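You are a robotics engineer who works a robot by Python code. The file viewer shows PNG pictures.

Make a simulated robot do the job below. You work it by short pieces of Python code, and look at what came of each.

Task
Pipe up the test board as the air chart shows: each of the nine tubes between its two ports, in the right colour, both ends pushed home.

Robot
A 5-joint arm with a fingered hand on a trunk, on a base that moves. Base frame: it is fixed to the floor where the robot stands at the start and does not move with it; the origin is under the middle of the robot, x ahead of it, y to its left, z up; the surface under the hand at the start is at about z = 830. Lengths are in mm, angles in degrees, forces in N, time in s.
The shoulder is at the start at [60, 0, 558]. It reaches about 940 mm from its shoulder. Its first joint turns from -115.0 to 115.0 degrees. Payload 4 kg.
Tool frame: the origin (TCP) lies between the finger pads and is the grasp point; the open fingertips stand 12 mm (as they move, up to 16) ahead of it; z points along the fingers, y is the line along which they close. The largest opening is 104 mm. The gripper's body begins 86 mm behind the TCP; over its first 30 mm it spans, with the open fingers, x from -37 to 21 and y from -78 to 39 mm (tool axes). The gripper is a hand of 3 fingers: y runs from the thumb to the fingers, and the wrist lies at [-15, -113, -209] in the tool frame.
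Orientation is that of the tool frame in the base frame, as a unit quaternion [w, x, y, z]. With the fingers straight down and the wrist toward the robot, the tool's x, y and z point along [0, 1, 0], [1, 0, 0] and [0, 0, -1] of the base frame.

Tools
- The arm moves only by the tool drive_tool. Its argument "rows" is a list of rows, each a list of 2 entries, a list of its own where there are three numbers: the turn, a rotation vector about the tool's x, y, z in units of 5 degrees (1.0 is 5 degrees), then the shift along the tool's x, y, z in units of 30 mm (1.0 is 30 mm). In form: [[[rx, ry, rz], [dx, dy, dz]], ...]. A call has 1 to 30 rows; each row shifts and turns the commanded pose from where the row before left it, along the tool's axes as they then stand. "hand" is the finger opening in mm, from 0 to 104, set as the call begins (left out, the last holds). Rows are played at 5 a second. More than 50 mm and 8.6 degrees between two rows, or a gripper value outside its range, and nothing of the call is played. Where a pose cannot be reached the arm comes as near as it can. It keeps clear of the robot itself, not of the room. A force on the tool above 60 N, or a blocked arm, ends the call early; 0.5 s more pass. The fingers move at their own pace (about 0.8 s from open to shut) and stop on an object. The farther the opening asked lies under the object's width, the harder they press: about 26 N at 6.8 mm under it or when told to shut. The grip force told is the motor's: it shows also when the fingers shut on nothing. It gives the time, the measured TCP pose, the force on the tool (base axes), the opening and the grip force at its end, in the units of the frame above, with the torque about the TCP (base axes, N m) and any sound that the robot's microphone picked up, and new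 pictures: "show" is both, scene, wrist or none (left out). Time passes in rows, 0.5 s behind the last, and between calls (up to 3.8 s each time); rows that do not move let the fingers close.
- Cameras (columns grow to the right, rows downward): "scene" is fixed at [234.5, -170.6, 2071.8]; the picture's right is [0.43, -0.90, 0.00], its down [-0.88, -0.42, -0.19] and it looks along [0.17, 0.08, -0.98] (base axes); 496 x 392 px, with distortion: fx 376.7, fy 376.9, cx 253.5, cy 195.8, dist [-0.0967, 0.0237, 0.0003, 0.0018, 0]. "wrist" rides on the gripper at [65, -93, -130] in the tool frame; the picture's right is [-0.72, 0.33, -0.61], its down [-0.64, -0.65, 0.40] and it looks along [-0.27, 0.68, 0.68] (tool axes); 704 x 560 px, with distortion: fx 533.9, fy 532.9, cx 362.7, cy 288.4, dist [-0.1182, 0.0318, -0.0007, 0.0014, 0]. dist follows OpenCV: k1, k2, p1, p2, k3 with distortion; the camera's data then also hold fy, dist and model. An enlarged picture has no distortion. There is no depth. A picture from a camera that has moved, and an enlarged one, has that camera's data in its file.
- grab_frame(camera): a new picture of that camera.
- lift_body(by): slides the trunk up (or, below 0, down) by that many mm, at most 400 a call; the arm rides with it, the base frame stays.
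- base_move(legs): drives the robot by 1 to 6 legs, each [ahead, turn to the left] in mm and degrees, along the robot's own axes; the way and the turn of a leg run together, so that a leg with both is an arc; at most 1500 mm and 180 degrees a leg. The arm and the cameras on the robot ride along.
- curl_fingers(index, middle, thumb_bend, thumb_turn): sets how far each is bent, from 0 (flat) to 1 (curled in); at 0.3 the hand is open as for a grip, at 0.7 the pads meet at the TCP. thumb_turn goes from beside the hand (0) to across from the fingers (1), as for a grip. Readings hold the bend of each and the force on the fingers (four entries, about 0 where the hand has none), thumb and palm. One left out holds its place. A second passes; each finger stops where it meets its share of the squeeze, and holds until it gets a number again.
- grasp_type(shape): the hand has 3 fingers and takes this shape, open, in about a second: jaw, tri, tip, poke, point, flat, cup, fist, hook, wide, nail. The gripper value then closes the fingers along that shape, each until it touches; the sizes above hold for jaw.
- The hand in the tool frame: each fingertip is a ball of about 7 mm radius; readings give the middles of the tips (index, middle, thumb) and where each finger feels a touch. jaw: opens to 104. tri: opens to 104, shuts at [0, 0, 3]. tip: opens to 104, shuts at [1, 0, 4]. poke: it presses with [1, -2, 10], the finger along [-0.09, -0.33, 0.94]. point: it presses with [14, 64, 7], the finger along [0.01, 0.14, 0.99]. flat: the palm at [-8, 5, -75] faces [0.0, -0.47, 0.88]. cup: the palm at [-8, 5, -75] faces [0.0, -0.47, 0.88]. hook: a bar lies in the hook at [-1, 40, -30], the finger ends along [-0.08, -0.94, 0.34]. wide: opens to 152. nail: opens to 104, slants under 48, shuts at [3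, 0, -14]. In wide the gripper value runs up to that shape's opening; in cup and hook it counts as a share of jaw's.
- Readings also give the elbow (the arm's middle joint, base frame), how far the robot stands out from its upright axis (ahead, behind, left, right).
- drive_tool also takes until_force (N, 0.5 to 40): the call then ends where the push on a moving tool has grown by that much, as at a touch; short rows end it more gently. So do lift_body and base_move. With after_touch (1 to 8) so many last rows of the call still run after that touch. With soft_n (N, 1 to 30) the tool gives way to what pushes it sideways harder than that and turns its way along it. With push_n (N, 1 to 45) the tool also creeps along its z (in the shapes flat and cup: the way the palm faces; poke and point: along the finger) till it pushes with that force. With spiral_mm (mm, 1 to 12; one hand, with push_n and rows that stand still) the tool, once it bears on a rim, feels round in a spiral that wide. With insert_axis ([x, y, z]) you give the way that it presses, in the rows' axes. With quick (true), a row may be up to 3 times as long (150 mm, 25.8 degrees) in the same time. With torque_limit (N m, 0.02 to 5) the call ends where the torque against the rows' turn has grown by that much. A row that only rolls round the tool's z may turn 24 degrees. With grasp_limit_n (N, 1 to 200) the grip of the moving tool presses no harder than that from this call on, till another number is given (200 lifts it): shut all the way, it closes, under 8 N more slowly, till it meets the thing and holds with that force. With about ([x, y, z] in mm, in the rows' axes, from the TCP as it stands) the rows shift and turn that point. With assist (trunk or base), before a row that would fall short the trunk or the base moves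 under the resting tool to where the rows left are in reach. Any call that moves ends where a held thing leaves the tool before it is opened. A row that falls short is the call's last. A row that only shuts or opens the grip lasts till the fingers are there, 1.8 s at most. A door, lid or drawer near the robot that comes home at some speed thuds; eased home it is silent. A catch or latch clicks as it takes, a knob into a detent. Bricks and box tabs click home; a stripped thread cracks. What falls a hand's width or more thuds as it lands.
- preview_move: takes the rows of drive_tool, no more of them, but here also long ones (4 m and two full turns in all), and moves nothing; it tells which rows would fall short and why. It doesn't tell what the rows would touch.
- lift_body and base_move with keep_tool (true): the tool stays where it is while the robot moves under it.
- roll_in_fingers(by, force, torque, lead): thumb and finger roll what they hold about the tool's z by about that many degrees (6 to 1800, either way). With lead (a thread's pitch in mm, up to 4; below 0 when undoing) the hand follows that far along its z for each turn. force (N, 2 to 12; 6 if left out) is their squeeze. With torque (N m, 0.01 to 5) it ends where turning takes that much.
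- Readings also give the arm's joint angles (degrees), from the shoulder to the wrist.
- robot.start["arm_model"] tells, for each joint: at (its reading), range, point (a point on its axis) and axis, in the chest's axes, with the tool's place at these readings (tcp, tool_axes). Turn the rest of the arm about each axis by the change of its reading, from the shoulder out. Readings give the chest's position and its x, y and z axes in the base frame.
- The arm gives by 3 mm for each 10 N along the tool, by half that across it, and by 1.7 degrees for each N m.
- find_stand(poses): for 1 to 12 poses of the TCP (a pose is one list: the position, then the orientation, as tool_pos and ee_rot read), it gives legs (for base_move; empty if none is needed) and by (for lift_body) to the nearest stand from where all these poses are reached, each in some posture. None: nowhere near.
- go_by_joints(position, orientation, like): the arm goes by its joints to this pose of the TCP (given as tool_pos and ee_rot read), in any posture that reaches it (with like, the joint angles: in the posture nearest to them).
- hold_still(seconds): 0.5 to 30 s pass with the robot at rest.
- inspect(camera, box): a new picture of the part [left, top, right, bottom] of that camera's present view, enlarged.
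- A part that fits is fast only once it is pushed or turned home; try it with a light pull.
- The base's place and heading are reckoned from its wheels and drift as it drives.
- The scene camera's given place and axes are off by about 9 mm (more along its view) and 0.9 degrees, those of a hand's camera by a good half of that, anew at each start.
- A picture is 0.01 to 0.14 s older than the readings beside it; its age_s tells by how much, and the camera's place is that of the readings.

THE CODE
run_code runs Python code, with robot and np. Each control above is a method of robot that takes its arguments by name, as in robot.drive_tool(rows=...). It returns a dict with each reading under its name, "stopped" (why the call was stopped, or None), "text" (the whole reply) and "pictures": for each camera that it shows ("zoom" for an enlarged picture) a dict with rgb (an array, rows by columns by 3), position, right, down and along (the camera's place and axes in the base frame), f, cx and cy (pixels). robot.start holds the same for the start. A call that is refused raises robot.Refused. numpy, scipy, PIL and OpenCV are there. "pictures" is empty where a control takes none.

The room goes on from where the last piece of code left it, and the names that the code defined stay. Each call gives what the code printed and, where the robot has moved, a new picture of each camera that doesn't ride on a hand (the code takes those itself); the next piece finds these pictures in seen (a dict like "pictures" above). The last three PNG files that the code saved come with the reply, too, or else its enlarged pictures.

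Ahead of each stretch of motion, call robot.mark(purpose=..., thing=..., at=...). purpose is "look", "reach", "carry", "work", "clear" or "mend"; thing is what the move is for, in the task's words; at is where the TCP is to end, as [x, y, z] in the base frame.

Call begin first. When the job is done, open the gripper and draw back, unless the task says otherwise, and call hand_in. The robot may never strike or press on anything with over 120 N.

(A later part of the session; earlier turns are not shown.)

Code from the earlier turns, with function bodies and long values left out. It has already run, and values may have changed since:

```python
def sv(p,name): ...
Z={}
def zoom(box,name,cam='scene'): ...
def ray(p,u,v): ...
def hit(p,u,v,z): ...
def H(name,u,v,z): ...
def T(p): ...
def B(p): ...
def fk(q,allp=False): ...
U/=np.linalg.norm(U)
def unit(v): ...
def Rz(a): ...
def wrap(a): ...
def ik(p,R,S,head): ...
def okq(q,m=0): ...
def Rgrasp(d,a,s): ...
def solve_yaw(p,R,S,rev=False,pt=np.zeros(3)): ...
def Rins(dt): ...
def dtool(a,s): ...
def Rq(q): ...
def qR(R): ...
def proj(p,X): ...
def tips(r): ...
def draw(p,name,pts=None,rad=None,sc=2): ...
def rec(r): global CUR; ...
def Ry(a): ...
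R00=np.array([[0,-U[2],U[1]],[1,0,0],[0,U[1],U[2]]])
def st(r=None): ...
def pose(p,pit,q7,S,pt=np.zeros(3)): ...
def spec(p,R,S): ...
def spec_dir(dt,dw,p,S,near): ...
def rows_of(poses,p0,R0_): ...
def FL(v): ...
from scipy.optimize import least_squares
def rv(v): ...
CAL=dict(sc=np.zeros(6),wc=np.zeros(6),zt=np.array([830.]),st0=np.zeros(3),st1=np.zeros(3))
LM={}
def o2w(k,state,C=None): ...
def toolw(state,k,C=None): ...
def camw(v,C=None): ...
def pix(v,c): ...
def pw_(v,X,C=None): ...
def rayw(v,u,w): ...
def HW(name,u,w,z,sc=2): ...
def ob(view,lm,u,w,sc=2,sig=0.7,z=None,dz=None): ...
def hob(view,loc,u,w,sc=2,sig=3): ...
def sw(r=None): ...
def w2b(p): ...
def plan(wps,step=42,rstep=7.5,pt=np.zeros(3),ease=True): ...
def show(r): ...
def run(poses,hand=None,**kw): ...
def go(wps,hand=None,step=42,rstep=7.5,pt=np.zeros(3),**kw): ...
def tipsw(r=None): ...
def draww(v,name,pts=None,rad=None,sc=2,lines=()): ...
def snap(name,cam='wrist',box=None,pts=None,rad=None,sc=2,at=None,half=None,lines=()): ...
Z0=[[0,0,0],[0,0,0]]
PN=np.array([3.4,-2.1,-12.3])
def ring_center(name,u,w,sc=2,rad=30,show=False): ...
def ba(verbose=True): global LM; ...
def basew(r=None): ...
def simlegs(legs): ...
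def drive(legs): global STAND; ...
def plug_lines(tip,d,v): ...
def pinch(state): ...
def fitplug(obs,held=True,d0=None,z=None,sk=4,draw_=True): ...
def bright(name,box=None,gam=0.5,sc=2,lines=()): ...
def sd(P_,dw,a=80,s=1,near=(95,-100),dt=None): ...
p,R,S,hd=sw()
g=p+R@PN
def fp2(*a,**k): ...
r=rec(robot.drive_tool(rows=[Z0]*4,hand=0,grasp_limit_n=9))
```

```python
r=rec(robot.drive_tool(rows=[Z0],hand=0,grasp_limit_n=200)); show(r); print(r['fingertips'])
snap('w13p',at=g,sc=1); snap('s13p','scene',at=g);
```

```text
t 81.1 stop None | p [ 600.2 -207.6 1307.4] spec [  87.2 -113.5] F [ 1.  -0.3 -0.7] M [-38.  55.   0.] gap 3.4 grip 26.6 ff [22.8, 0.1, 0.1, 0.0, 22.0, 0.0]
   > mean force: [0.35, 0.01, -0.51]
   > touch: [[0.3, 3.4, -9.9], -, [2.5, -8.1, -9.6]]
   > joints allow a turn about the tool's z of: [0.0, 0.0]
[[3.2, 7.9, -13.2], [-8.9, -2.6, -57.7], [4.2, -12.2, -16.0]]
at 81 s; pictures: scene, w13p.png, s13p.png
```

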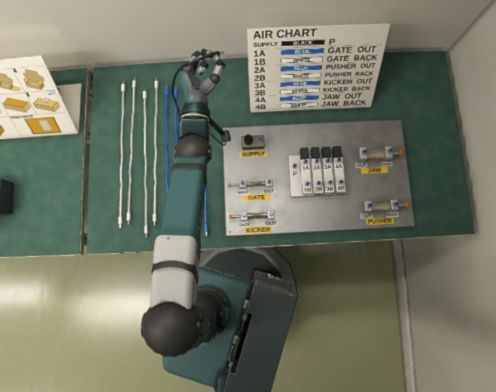

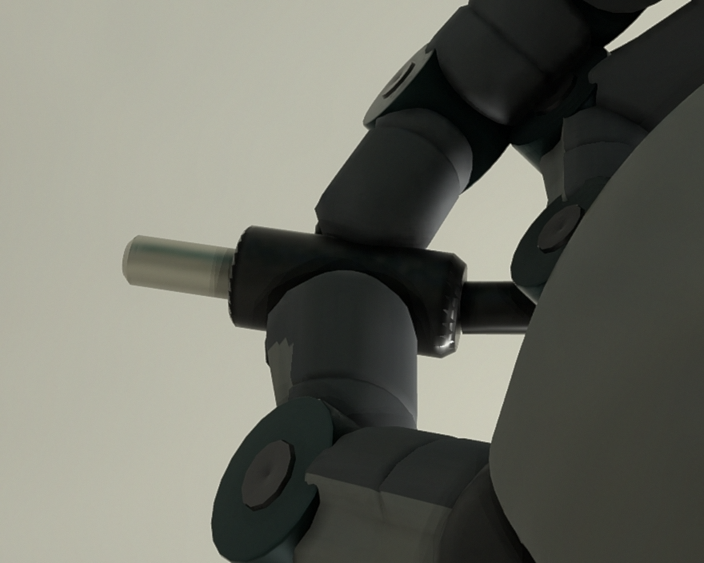

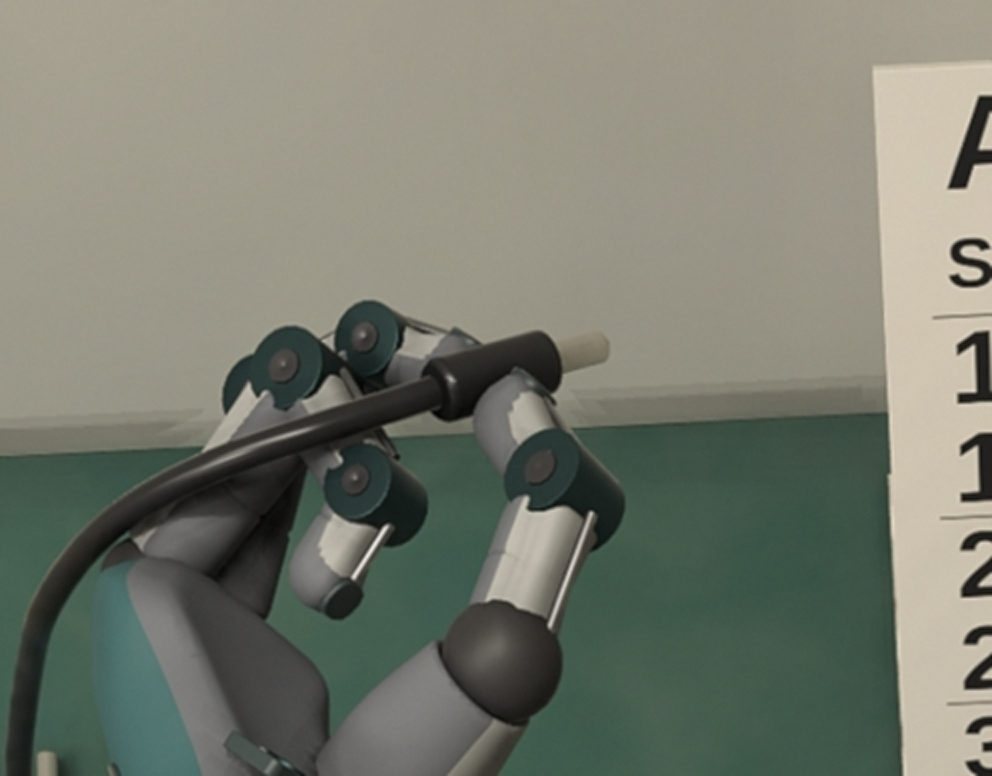

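```python
def fitplug(obs,held=True,d0=None,z=None,sk=8,draw_=True,soff=2.0):
    """obs: (view, s mm from the tip or None for any point on the axis, u, w, sc)"""
    v0=Z[obs[0][0]]; p,R=toolw(v0['state'],v0['stand'])
    if held: g=p+R@pinch(v0['state']); d0=R@unit(d0 if d0 is not None else [0.8,0,0.5]); x0=np.r_[g+27*d0,d0]
    else: o=obs[0]; d0=unit(d0); x0=np.r_[HW(o[0],o[2],o[3],z or 838,o[4])+d0*o[1],d0]
    x0=np.r_[x0,0,0,1]
    def f(x):
        tip,d=x[:3],unit(x[3:6]); e=[[(np.linalg.norm(x[3:6])-1)*10,x[6]/soff,x[7]/soff,(x[8]-1)/0.02]]
        for vn,s_,u,w,sc in obs:
            v=Z[vn]; q=np.array([(u+0.5)/sc-0.5,(w+0.5)/sc-0.5]); sg=2.0/sc; t0=tip+([x[6],x[7],0] if v['cam']=='scene' else 0)
            if s_ is None:
                a,b=pw_(v,[t0,t0-40*d]); t=unit(b-a); e.append([(t[0]*(q-a)[1]-t[1]*(q-a)[0])/sg])
            else: e.append((pw_(v,t0-s_*x[8]*d)[0]-q)/sg)
        if held:
            r=g-tip; e.append((r-d*(r@d))/1.5); e.append([np.degrees(d@R[:,1])/sk])
        elif z is not None: e.append([(tip[2]-20*d[2]-z)/0.5,np.degrees(d[2])/3])
        return np.concatenate(e)
    s=least_squares(f,x0); tip,d=s.x[:3],unit(s.x[3:6]); dt=R.T@d; tt=R.T@(tip-p)
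    print('fit cost %.1f'%s.cost,'tip',tip,'d',np.round(d*100),'tilt from down %.1f'%np.degrees(np.arccos(-d[2])),'az %.1f'%np.degrees(np.arctan2(d[1],d[0])),'scene off',s.x[6:8],'scale %.3f'%s.x[8])
    if held: print('  in tool: tip',tt,'a %.1f'%np.degrees(np.arctan2(dt[0],dt[2])),'skew %.1f'%np.degrees(np.arcsin(dt[1])),'pinch from tip %.1f'%((tip-g)@d))
    if draw_:
        for vn in dict.fromkeys((o[0],o[4]) for o in obs): draww(Z[vn[0]],vn[0]+'f',sc=vn[1],lines=plug_lines(tip+([s.x[6],s.x[7],0] if Z[vn[0]]['cam']=='scene' else 0),d,Z[vn[0]]))
    return (tt,dt) if held else (tip,d)
tt,dt=fitplug([('w13p',0,128,260,1),('w13p',14,238,276,1),('w13p',40,456,306,1),('s13p',0,604,345,2),('s13p',14,551,360,2),('s13p',40,441,390,2)])
fitplug([('w12p',0,133,212,1),('w12p',14,246,254,1),('w12p',40,452,329,1),('s12p',0,597,404,2),('s12p',40,447,372,2)],draw_=False)
fitplug([('w11p',0,172,148,1),('w11p',14,272,219,1),('w11p',40,446,335,1),('s11p',40,452,362,2),('s11p',None,505,395,2)],draw_=False);
```

```text
fit cost 3.0 tip [ 603.8 -224.4 1292.4] d [ 46. -78. -42.] tilt from down 65.2 az -59.5 scene off [1.  2.3] scale 0.996
  in tool: tip [20.6 -4.8  8.7] a 45.2 skew -6.2 pinch from tip 26.7
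fit cost 1.7 tip [ 595.7 -221.3 1285. ] d [ 22. -69. -69.] tilt from down 46.0 az -72.6 scene off [0.9 1.8] scale 0.988
  in tool: tip [26.1 -6.  -1.1] a 67.2 skew -7.2 pinch from tip 25.9
fit cost 1.7 tip [ 592.2 -214.7 1279.4] d [  8. -50. -87.] tilt from down 30.1 az -81.0 scene off [0.4 1.1] scale 0.993
  in tool: tip [28.8 -2.7 -8.9] a 83.3 skew -2.2 pinch from tip 26.2
at 81 s; pictures: w13pf.png, s13pf.png
```

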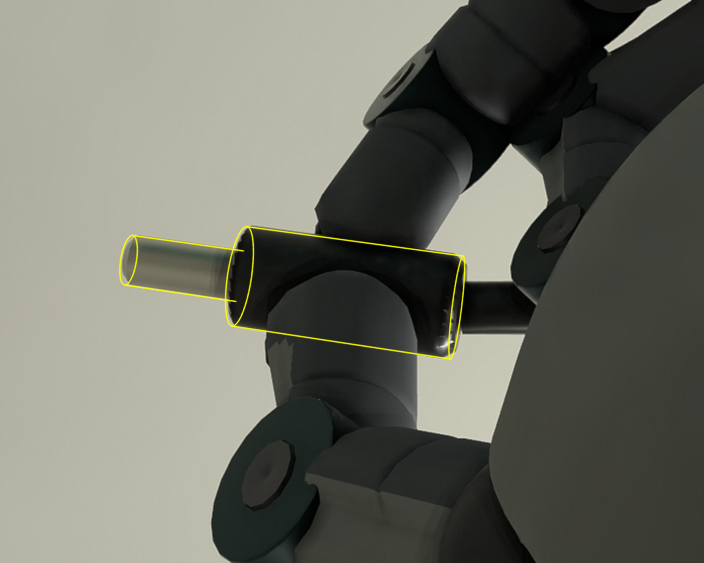

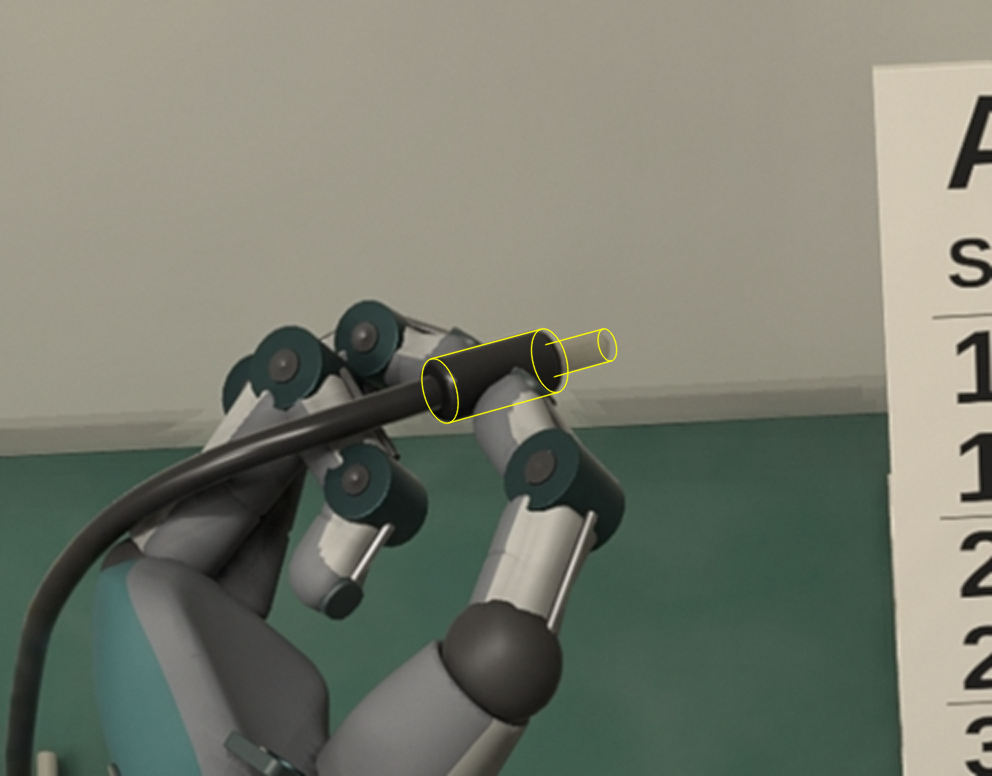

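```python
robot.mark(purpose='carry',thing='black tube, first plug to port P',at=w2b(LM['P']+[0,0,10]))
p,R,S,hd=sw(); P=LM['P']
wp=[sd([560,-215,1190],[0.3,-0.75,-0.55],dt=dt),sd([480,-340,1050],[0.05,-0.55,-0.8],dt=dt),sd(P+[0,-5,90],[0,-0.15,-1],dt=dt),sd(P+[0,0,35],[0,0,-1],dt=dt,near=(120,-60))]
for w in wp: print(w)
r=go(wp,pt=tt,step=32,rstep=7)
p,R,S,hd=sw(); g=p+R@PN
snap('w14p',at=g+[0,0,-32],half=175,sc=1); snap('s14p','scene',at=g); snap('s14','scene',box=[140,60,360,230]);
```

```text
(array([ 560., -215., 1190.]), np.float64(103.12772746947147), np.float64(-112.07817053348407))
(array([ 480., -340., 1050.]), np.float64(108.41864244366684), np.float64(-90.28001574240959))
(array([ 439.4, -421.2,  963.1]), np.float64(115.4065486728275), np.float64(-62.567821604237814))
(array([ 439.4, -416.2,  908.1]), np.float64(119.68176879409125), np.float64(-54.23685274770826))
t 85.7 stop None | p [ 446.1 -422.8  928. ] spec [119.5 -54.1] F [-0.3 -0.3 -0.4] M [10. 40. 10.] gap 2.8 grip 26.4 ff [23.7, 0.1, 0.0, 0.0, 23.3, 0.0]
   > touch: [[2.1, 4.0, -8.8], -, [2.9, -7.7, -10.4]]
   > joints allow a turn about the tool's z of: [0.0, 0.0]
at 86 s; pictures: scene, w14p.png, s14p.png, s14.png
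```

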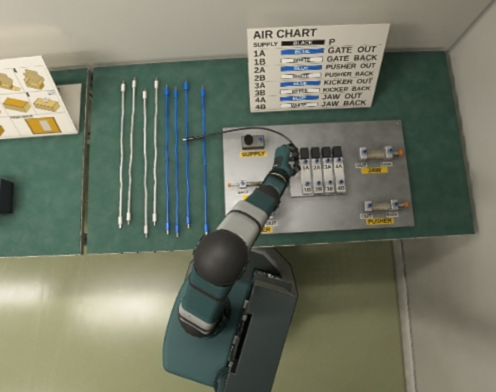

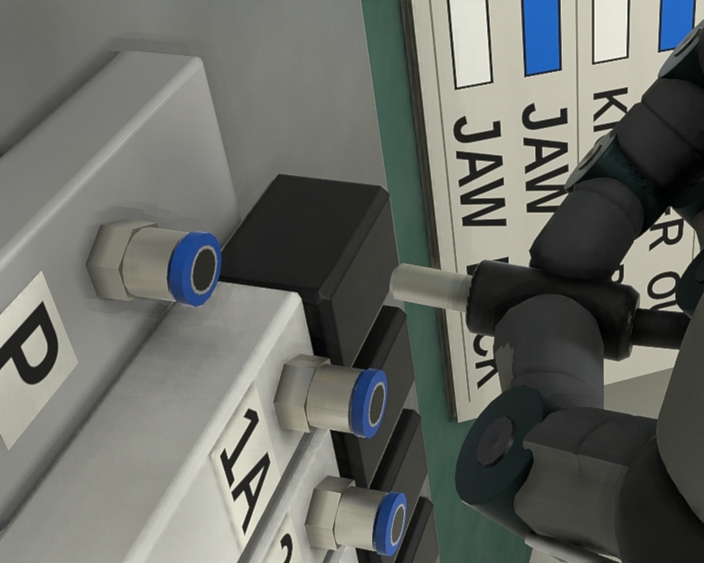

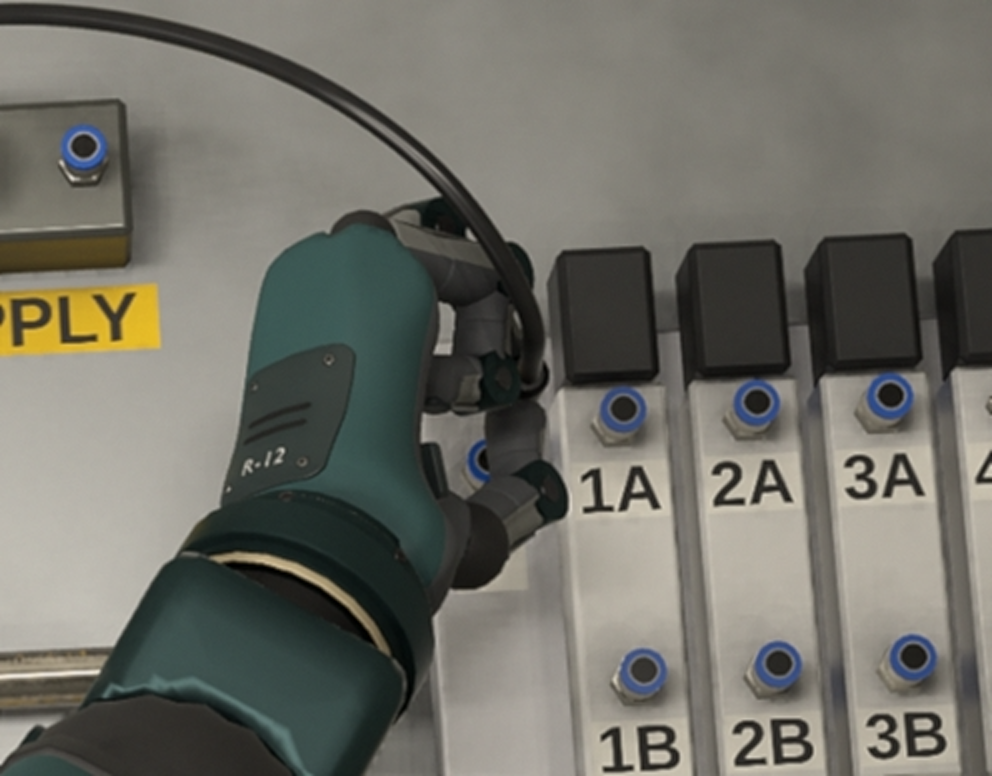

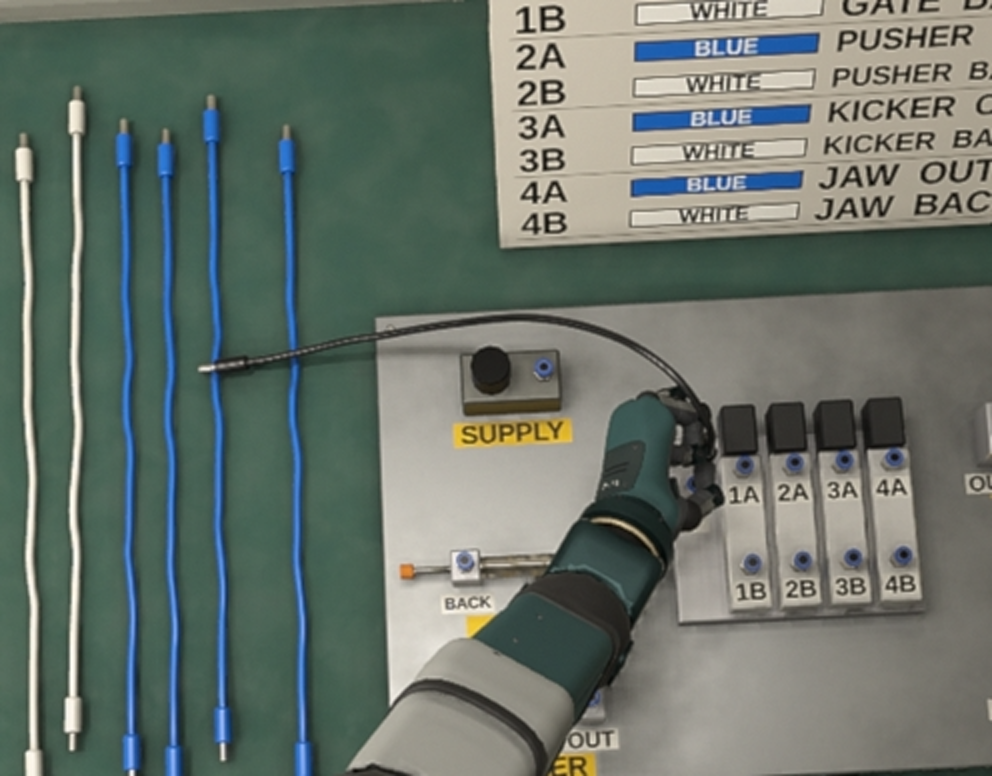

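```python
for n,b in dict(P=(204,270),A1=(377,403),A2=(398,523)).items(): ob('w14p',n,*b,sc=1,sig=1.0)
ba(False); print(CAL['wc'],CAL['st2'],{k:LM[k] for k in('P','A1','A2','A3','S')},pw_(Z['w14p'],LM['P']))
tt,dt=fitplug([('w14p',0,395,283,1),('w14p',14,474,294,1),('w14p',40,633,322,1),('s14p',40,531,380,2)],sk=5,soff=1)
```

```text
[ 2.  -7.   0.9 -0.1  0.3 -0.3] [ -6.2 -12.2  -1. ] {'P': array([ 436.2, -415.6,  874.2]), 'A1': array([ 442.2, -449.5,  898.9]), 'A2': array([ 442.1, -485.6,  899.1]), 'A3': array([ 441.9, -521.8,  899.4]), 'S': array([ 525.1, -308. ,  894.8])} [[203.8 271.3]]
fit cost 3.4 tip [ 442.4 -417.9  905.9] d [   6.   -2. -100.] tilt from down 3.5 az -15.1 scene off [-1.4 -1.1] scale 1.013
  in tool: tip [21.6 -3.9  9.2] a 43.9 skew -3.1 pinch from tip 26.8
at 86 s; pictures: w14pf.png, s14pf.png
```

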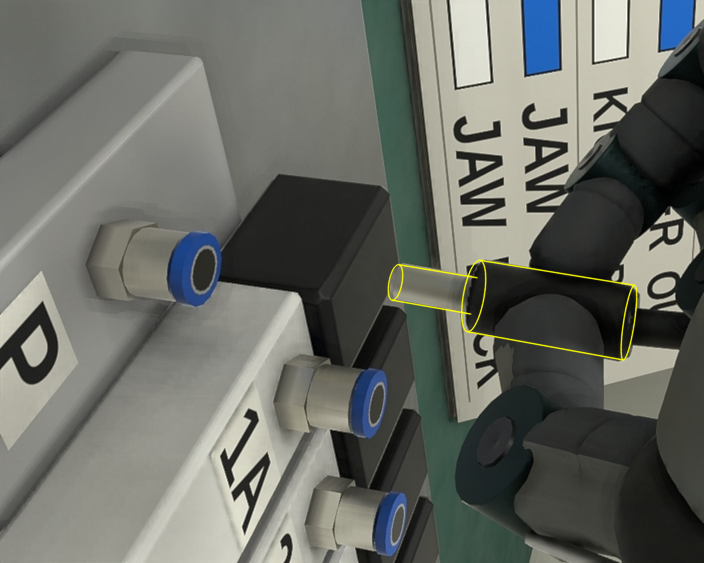

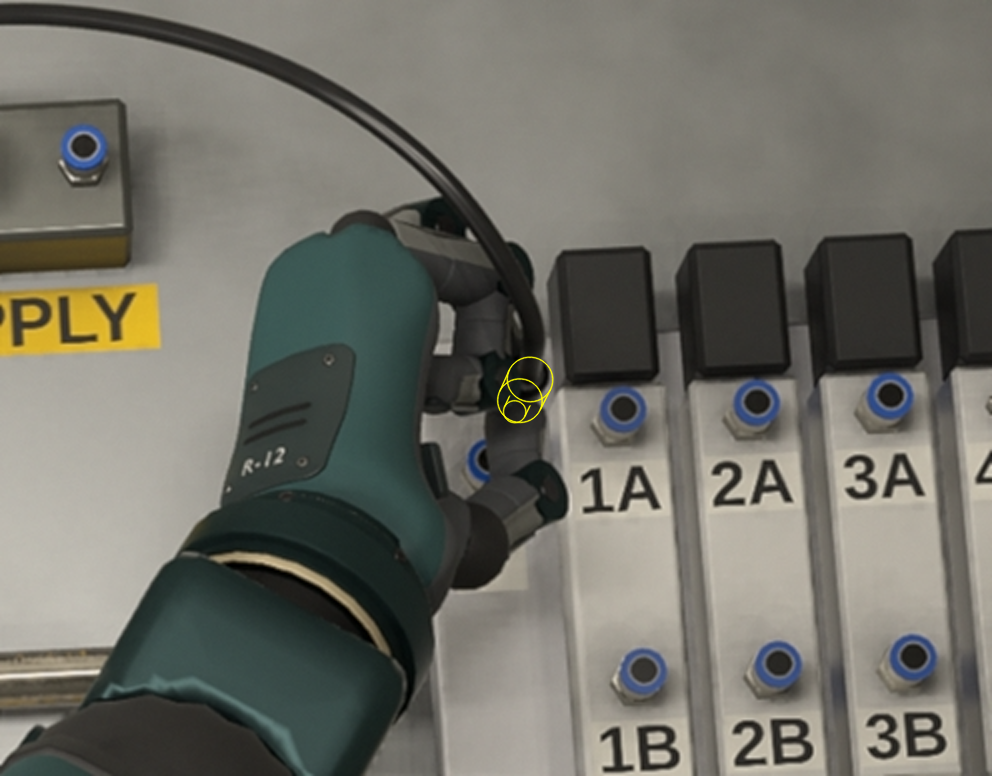

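```python
def over(port,h,tt,dt,off=(0,0,0),**kw):
    p,R,S,hd=sw(); P_=LM[port]+[0,0,h]+np.array(off); v=spec_dir(dt,[0,0,-1],P_,S,spec(p,R,S)); return (P_,v[0],v[1])
r=go([over('P',16,tt,dt),over('P',5,tt,dt)],pt=tt,step=15)
p,R,S,hd=sw(); g=p+R@PN; print(p+R@tt)
snap('w15p',at=g+[0,0,-20],half=125,sc=1); snap('s15p','scene',at=g,half=30);
```

```text
t 86.7 stop None | p [ 439.9 -425.   902.9] spec [122.9 -55.5] F [ 0.2  0.2 -0.5] M [33. 39.  0.] gap 2.8 grip 25.8 ff [23.8, 0.0, 0.0, 0.0, 23.5, 0.1]
   > touch: [[1.7, 3.5, -10.2], -, [2.8, -7.2, -10.5]]
   > joints allow a turn about the tool's z of: [0.0, 0.0]
[ 435.8 -416.4  881.1]
at 87 s; pictures: scene, w15p.png, s15p.png
```

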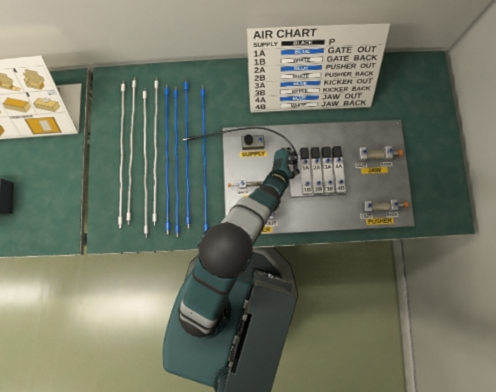

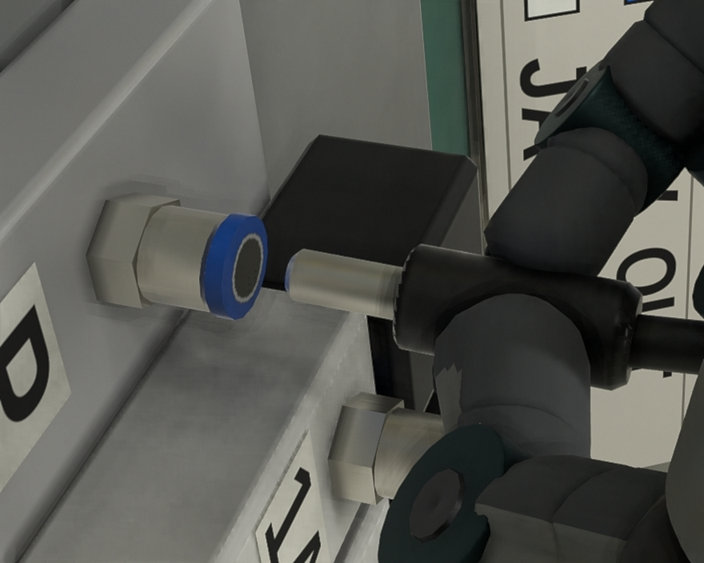

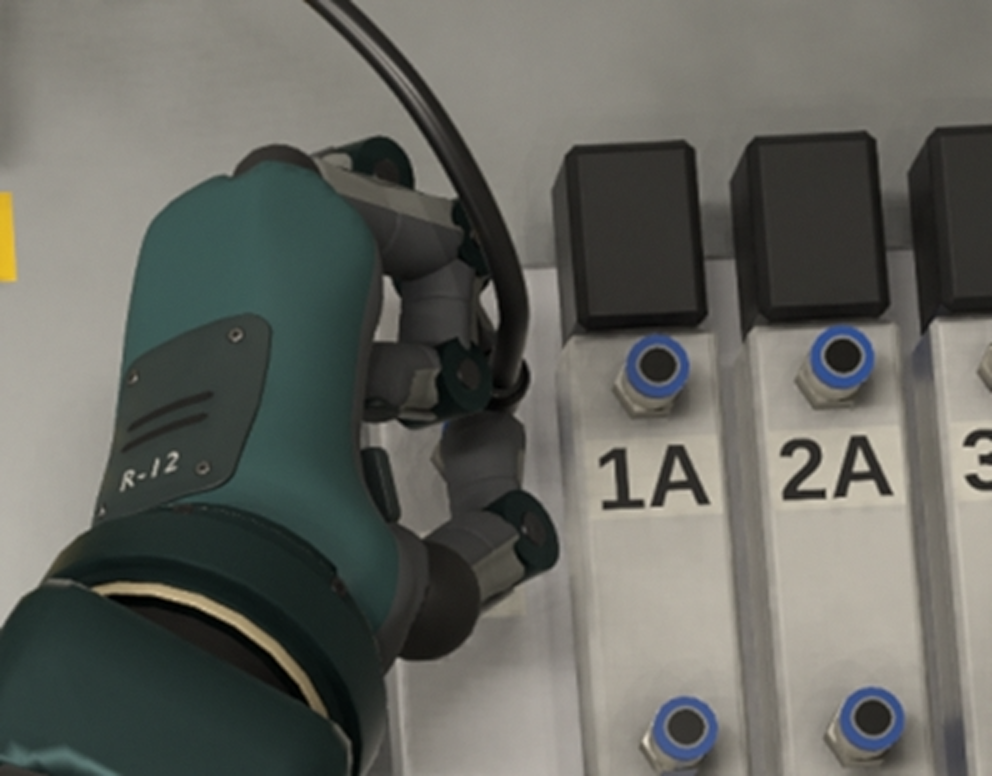

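```python
def relfit(obs,pobs,d0,sk=5,draw_=True,sd_=(2,2,2),sk0=0):
    """held plug + small shift of the whole hand; pobs: (view, landmark, u, w, sc) in wrist views"""
    v0=Z[obs[0][0]]; p,R=toolw(v0['state'],v0['stand']); g=p+R@pinch(v0['state']); d0=R@unit(d0); x0=np.r_[g+27*d0,d0,0,0,0,1]
    def f(x):
        tip,d,dl=x[:3],unit(x[3:6]),x[6:9]; e=[[(np.linalg.norm(x[3:6])-1)*10,(x[9]-1)/0.015],dl/np.array(sd_)]
        for vn,s_,u,w,sc in obs:
            v=Z[vn]; q=np.array([(u+0.5)/sc-0.5,(w+0.5)/sc-0.5]); sg=2.0/sc; t0=tip+(dl if v['cam']=='scene' else 0)
            if s_ is None:
                a,b=pw_(v,[t0,t0-40*d]); t=unit(b-a); e.append([(t[0]*(q-a)[1]-t[1]*(q-a)[0])/sg])
            else: e.append((pw_(v,t0-s_*x[9]*d)[0]-q)/sg)
        for vn,l,u,w,sc in pobs: e.append((pw_(Z[vn],LM[l]-dl)[0]-[(u+0.5)/sc-0.5,(w+0.5)/sc-0.5])/(1.5/sc if l==pobs[0][1] else 4/sc))
        r=g-tip; e.append((r-d*(r@d))/1.0); e.append([(np.degrees(d@R[:,1])-sk0)/sk])
        return np.concatenate(e)
    s=least_squares(f,x0); tip,d,dl=s.x[:3],unit(s.x[3:6]),s.x[6:9]; dt=R.T@d; tt=R.T@(tip-p)
    cov=np.linalg.pinv(s.jac.T@s.jac); A=np.zeros((3,10)); A[:,:3]=np.eye(3); A[:,6:9]=np.eye(3)
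    print('fit cost %.1f'%s.cost,'tip-port',(tip+dl-LM[pobs[0][1]]) if pobs else tip+dl,'sd',np.sqrt(np.diag(A@cov@A.T)),'d',np.round(d*100),'tilt %.1f'%np.degrees(np.arccos(-d[2])),'hand shift',dl,'scale %.3f'%s.x[9])
    print('  in tool: tip',tt,'a %.1f'%np.degrees(np.arctan2(dt[0],dt[2])),'skew %.1f'%np.degrees(np.arcsin(dt[1])),'pinch from tip %.1f'%((tip-g)@d))
    if draw_:
        for vn in dict.fromkeys((o[0],o[4]) for o in obs): draww(Z[vn[0]],vn[0]+'f',sc=vn[1],lines=plug_lines(tip+(dl if Z[vn[0]]['cam']=='scene' else 0),d,Z[vn[0]]))
    return tt,dt,dl
tt,dt,dl=relfit([('w15p',0,292,272,1),('w15p',14,405,294,1),('w15p',40,633,336,1),('s15p',40,504,381,2)],[('w15p','P',248,267,1)],dt)
```

```text
fit cost 7.5 tip-port [-1.2  1.3  6.3] sd [1.5 1.5 0.8] d [  -1.    4. -100.] tilt 2.2 hand shift [-0.5  1.1 -0.7] scale 1.012
  in tool: tip [22.3 -4.   8.4] a 46.1 skew -3.0 pinch from tip 27.5
at 87 s; pictures: w15pf.png, s15pf.png
```

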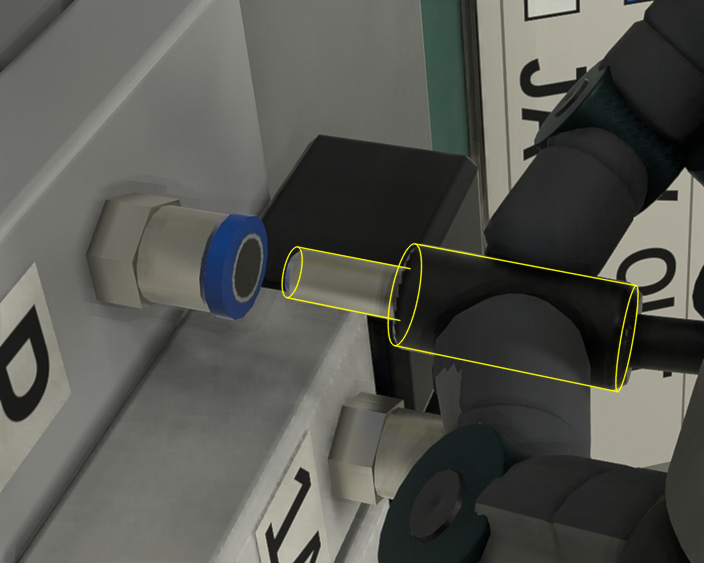

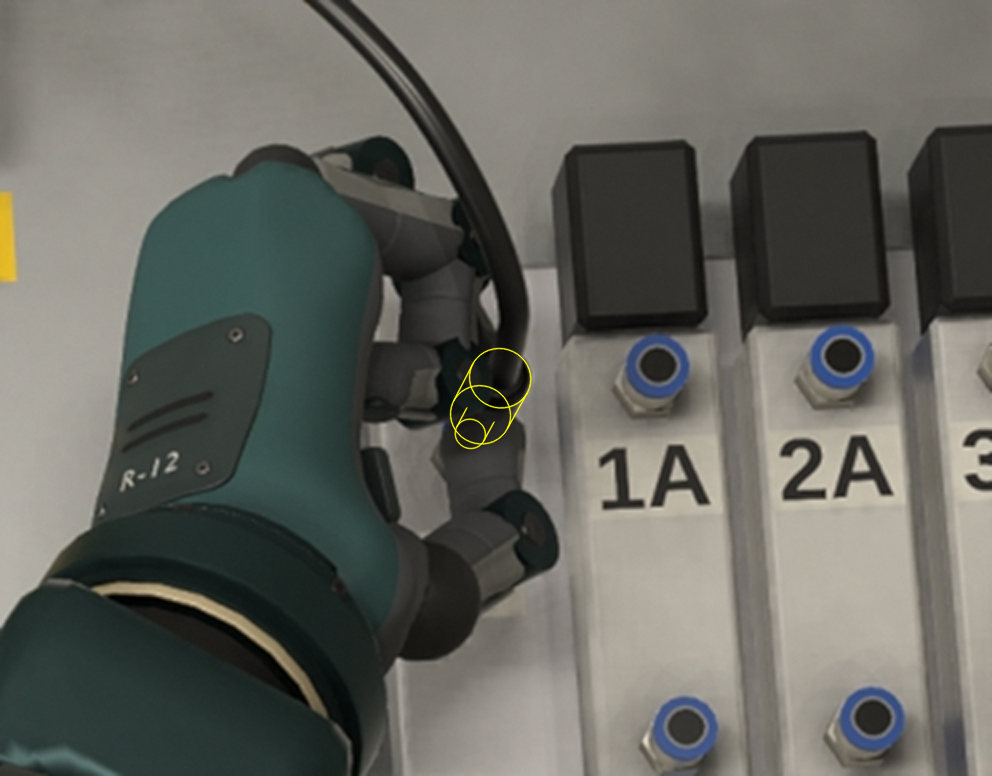

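```python
robot.mark(purpose='work',thing='push black tube home in port P',at=w2b(sw()[0]-[0,0,20]))
def tipw(): p,R,S,hd=sw(); return p+R@tt
def shift(vs,hand=None,**kw):
    """cumulative world shifts of the plug tip, one row each, pitch and roll kept"""
    p,R,S,hd=sw(); pit,q7=spec(p,R,S); t0=p+R@tt
    return run([pose(t0+np.array(v,float),pit,q7,S,tt) for v in vs],hand,**kw)
t0=tipw()
r=shift([[0.6,-0.7,-2]]+[[0.6,-0.7,-2-1.5*i] for i in range(1,13)],until_force=5); print(tipw()-t0)
snap('w16p',at=g+[0,0,-25],half=125,sc=1);
```

```text
t 89.2 stop stopped in row 8: the force on the tool changed by as much as was asked; the commanded pose now lies on the row's line, as far along as the tool got | p [ 440.  -425.6  892.9] spec [123.  -55.5] F [ 0.8 -0.4 -0.6] M [-44.  24.  10.] gap 2.4 grip 26.2 ff [24.4, 0.1, 0.0, 0.0, 23.7, 0.1]
   > touch: [[1.4, 3.5, -8.9], -, [3.1, -6.3, -10.5]]
   > joints allow a turn about the tool's z of: [0.0, 0.0]
   > stopped in row 8: the force on the tool changed by as much as was asked; the commanded pose now lies on the row's line, as far along as the tool got
[  0.   -0.5 -10. ]
at 89 s; pictures: scene, w16p.png
```

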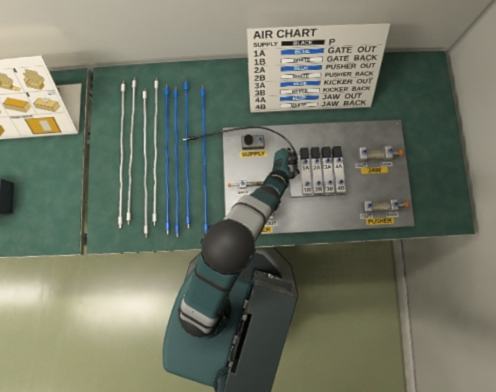

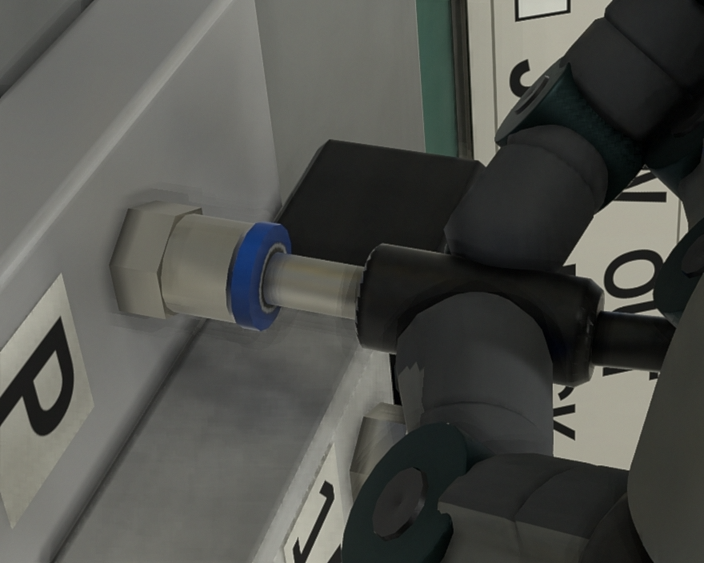

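```python
t1=tipw()
r=shift([[0,0,-1.2*i] for i in range(1,14)],until_force=20); print(tipw()-t0,r['fingertips'])
snap('w17p',at=g+[0,0,-30],half=125,sc=1);
```

```text
t 92.1 stop None | p [ 440.5 -426.   884.3] spec [122.8 -55.6] F [ 2.5  1.2 12.9] M [63. 11.  0.] gap 3.3 grip 26.0 ff [27.5, 0.1, 0.0, 0.1, 26.1, 0.0]
   > touch: [[2.2, 3.8, -10.5], -, [1.8, -7.4, -10.8]]
   > joints allow a turn about the tool's z of: [0.0, 0.0]
[  0.6  -1.  -18.6] [[3.2, 7.9, -13.2], [-7.9, -3.1, -58.7], [1.5, -11.1, -15.6]]
at 92 s; pictures: scene, w17p.png
```

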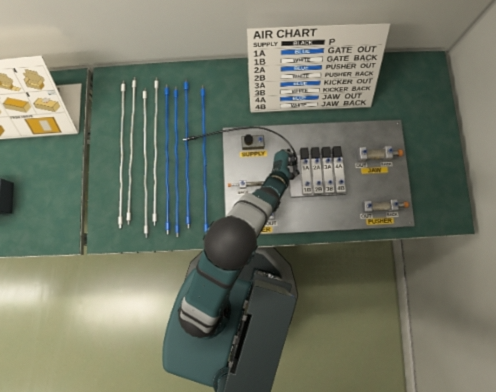

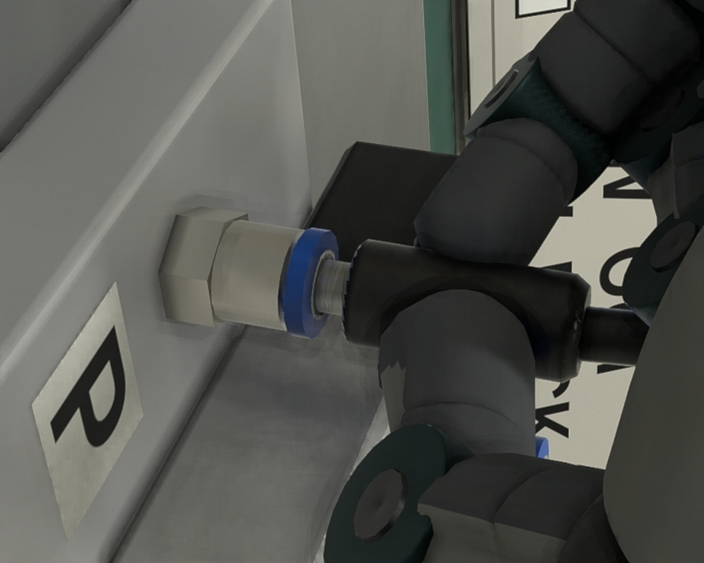

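```python
r=shift([[0,0,-1.2*i] for i in range(1,9)],until_force=14); print(tipw()-t0,r['fingertips'])
snap('w18p',at=g+[0,0,-32],half=125,sc=1);
```

```text
t 94.0 stop None | p [ 439.3 -424.3  876.1] spec [122.5 -55.4] F [-2.3  0.9 20.9] M [125. -22.   0.] gap 4.4 grip 26.0 ff [28.8, 0.0, 0.0, 0.1, 30.7, 0.0]
   > touch: [[2.7, 4.4, -8.9], -, [1.1, -6.8, -11.3]]
   > joints allow a turn about the tool's z of: [0.0, 0.0]
   > heard: snap
[ -0.5   0.6 -26.9] [[2.8, 9.1, -13.0], [-7.9, -3.1, -58.7], [-0.5, -11.3, -16.8]]
at 94 s; pictures: scene, w18p.png
```

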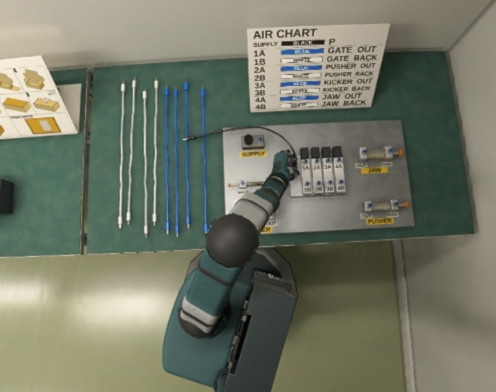

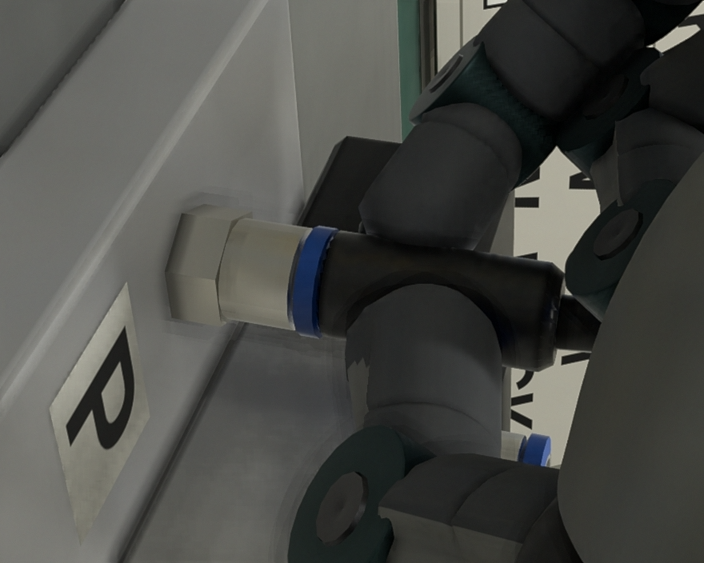

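```python
r=shift([[0,0,4],[0,0,8],[0,0,11],[0,0,13],[0,0,13],[0,0,13]]); print(tipw()-t0,r['fingertips'])
snap('w19p',at=g+[0,0,-32],half=125,sc=1);
```

```text
t 95.3 stop None | p [ 438.8 -425.5  879. ] spec [123.  -55.7] F [ 2.4  3.5 -7.5] M [-92. -86.  10.] gap 2.6 grip 26.0 ff [25.9, 0.0, 0.0, 0.0, 23.7, 0.1]
   > mean force: [-0.01, 3.7, -7.18]
   > touch: [[3.5, 4.2, -7.8], -, [2.6, -6.6, -12.3]]
   > joints allow a turn about the tool's z of: [0.0, 0.0]
[ -1.1  -0.5 -23.9] [[2.9, 9.1, -11.5], [-7.9, -3.1, -58.7], [0.7, -11.2, -16.2]]
at 95 s; pictures: scene, w19p.png
```

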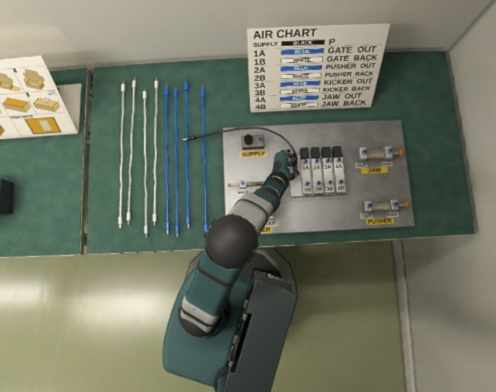

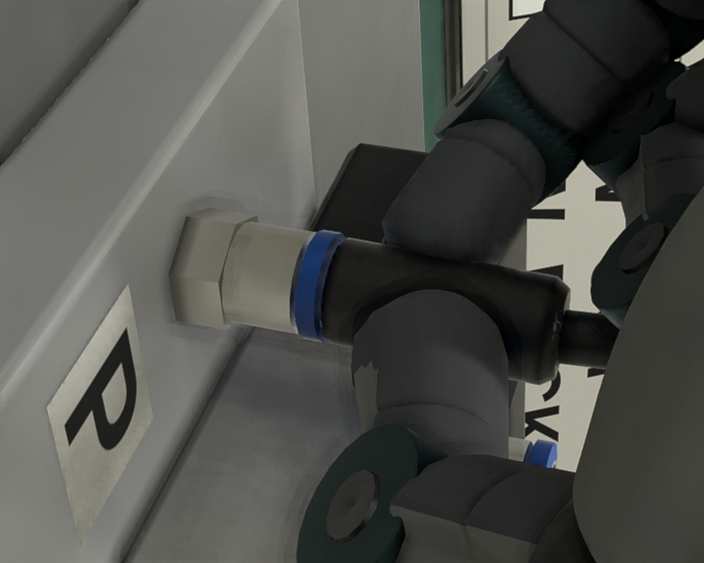

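```python
p,R,S,hd=sw(); g=p+R@PN; hh=unit([R[0,2],R[1,2],0]); rad=unit([g[0]-S[0],g[1]-S[1],0]); print(hh,rad)
robot.mark(purpose='clear',thing='black tube at port P',at=w2b([390,-290,1040]))
r=rec(robot.drive_tool(rows=[Z0],hand=24)); show(r)
r=go([(g-18*hh+[0,0,10],),(g-45*hh-20*rad+[0,0,35],),([370,-300,1010],135,-35)],pt=PN,step=30)
snap('s20','scene',box=[140,60,360,230]); snap('s20p','scene',at=np.array([560,-70,840.]));
```

```text
[ 0.2 -1.   0. ] [ 0.8 -0.6  0. ]
t 97.5 stop None | p [ 437.4 -425.1  880. ] spec [122.7 -55.5] F [-3.   2.6  2.4] M [ -53. -119.   10.] gap 25.0 grip 0.0 ff [0.0, 0.0, 0.1, 0.0, 0.0, 0.0]
   > mean force: [-0.59, 1.73, 0.61]
   > joints allow a turn about the tool's z of: [0.0, 0.0]
t 99.6 stop None | p [ 374.9 -310.8 1003.1] spec [135.3 -35.3] F [ 0.4 -0.2 -0.5] M [-22.   1.  20.] gap 24.0 grip 0.0 ff [0.0, 0.0, 0.0, 0.0, 0.0, 0.0]
   > joints allow a turn about the tool's z of: [0.0, 0.0]
at 100 s; pictures: scene, s20.png, s20p.png
```

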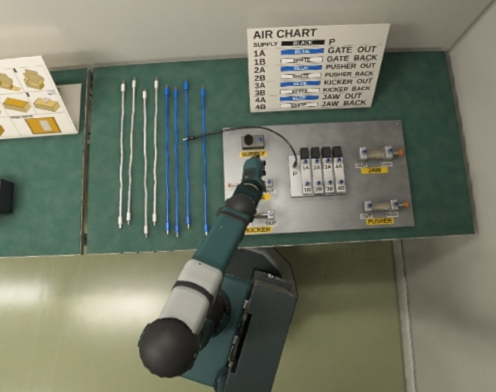

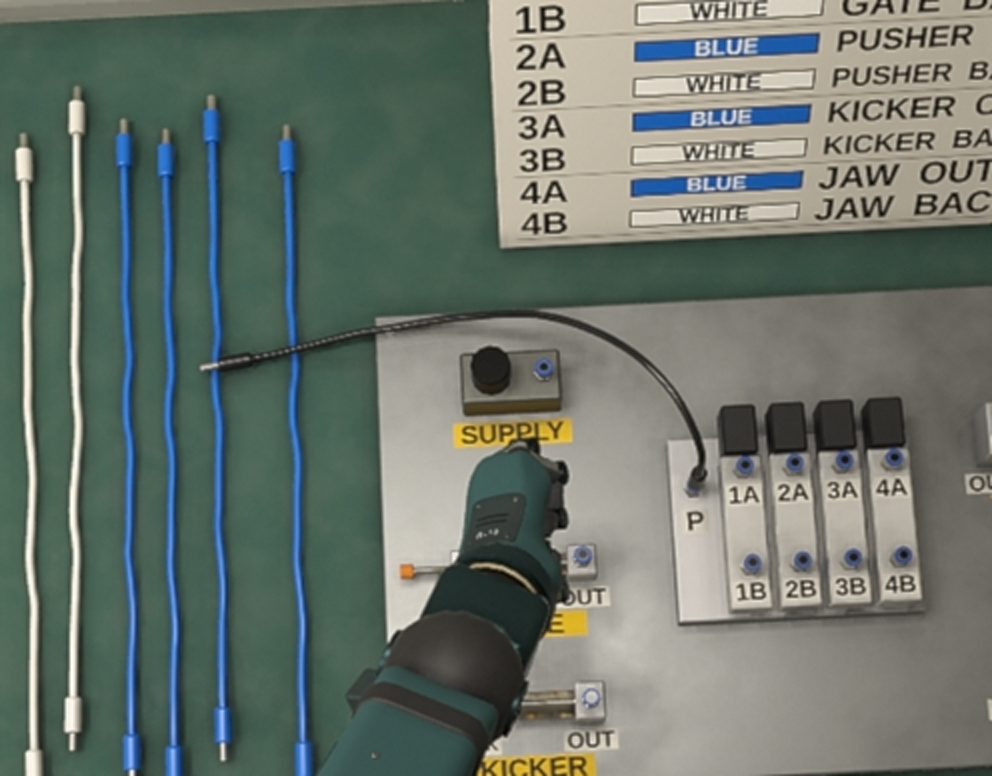

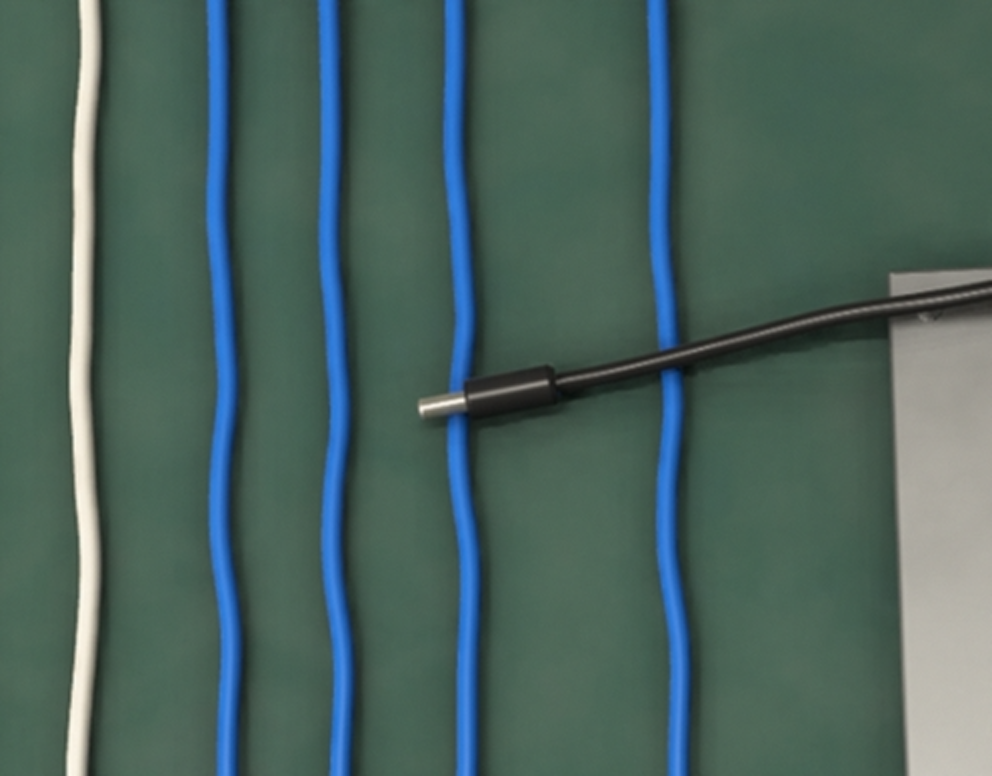

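```python
a_=HW('s20p',420,408,841.5); b_=HW('s20p',556,383,843); print(a_,b_,np.degrees(np.arctan2(*(a_-b_)[1::-1])))
pg=a_+unit(b_-a_)*27
legs=[[-90,21.5],[-385,-1.5]]; print(simlegs(legs))
def pre_drive(P_,legs):
    """where a point must be now so that it arrives at P_ after the legs"""
    c0,h0=basew(); c1,h1,_,_=simlegs(legs); P_=np.array(P_,float)
    return np.r_[c0,0]+Rz(h0-h1)@(P_-np.r_[c1,0])
def pick_spec(pg,d,a,s,S,near):
    v=spec_dir(dtool(a,s),d,pg,S,near); R=pose(pg,v[0],v[1],S)[1]; return v,np.degrees(np.arcsin(R[2,1]))
def flat_spec(a,s,rev=False):
    """pitch and roll with the closing line level and the fingers a degrees below level"""
    R=Rgrasp([1,0,0],a,s); u=R@U; az=np.degrees(np.arctan2(u[1],u[0])); M=Rz(-az+(180 if rev else 0))@R; u=M@U
    pit=np.degrees(np.arctan2(u[0],u[2]))%360; N=Ry(-pit)@M@R00.T; return pit,np.degrees(np.arctan2(N[1,0]-N[0,1],N[0,0]+N[1,1]))
print([flat_spec(a,1) for a in (40,45,56)],flat_spec(42,-1,True))
robot.mark(purpose='reach',thing='black tube, second plug',at=w2b(pg))
r=rec(robot.grasp_type(shape='tip')); show(r); print(r['fingertips'])
PTIP=np.array([1,0,4.])
r=go([(pre_drive(pg+[-5,-10,135],legs),*flat_spec(45,1))],hand=26,pt=PTIP); print(r['fingertips'])
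r=drive(legs)
snap('w21',pts=tipsw(),rad=7,sc=2); snap('s21','scene',at=tipsw()[0]*0.5+pg*0.5,pts=tipsw(),rad=7);
```

```text
[555.9 -46.9 841.5] [560.8 -86.1 843. ] 97.15649976043662
(array([ -18.7, -659.1]), np.float64(90.40212167215091), array([ -19.1, -599.1]), np.float64(150.47851575382523))
[(np.float64(120.88718925206808), np.float64(63.206724503732644)), (np.float64(124.3826135627389), np.float64(58.9595242806589)), (np.float64(131.45978219733348), np.float64(48.259427167360926))] (np.float64(237.69760450470812), np.float64(118.45252962635936))
t 100.5 stop None | p [ 374.8 -310.7 1003.3] spec [135.1 -35.3] F [-0.4  1.  -0.8] M [  0.   0. -10.] gap 97.7 grip 0.1 ff [0.0, 0.0, 0.1, 0.1, 0.0, 0.1]
[[-0.3, 57.0, 2.9], [-8.4, -3.8, -46.7], [3.1, -57.2, 1.9]]
t 104.0 stop None | p [715.1 159.7 985.8] spec [124.3  59.1] F [-1.  -0.4 -0.7] M [-14.  -4. -20.] gap 24.8 grip 0.0 ff [0.0, 0.1, 0.1, 0.1, 0.1, 0.0]
   > joints allow a turn about the tool's z of: [0.0, 0.0]
[[0.0, 19.5, 4.5], [-8.4, -3.8, -46.7], [0.2, -20.7, 2.9]]
plan (array([ -18.5, -659. ]), np.float64(90.40212167215091), array([ -18.9, -599. ]), np.float64(150.66182921714332))
t 107.9 stop None | p [546.1 -78.5 987.2] spec [123.8  59.4] F [ 0.5 -0.4  0.3] M [  4. -14.  10.] gap 24.8 grip 0.2 ff [0.0, 0.0, 0.0, 0.1, 0.0, 0.0]
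(array([ -14.6, -653.8]), np.float64(90.83414101477344))
at 108 s; pictures: scene, w21.png, s21.png
```

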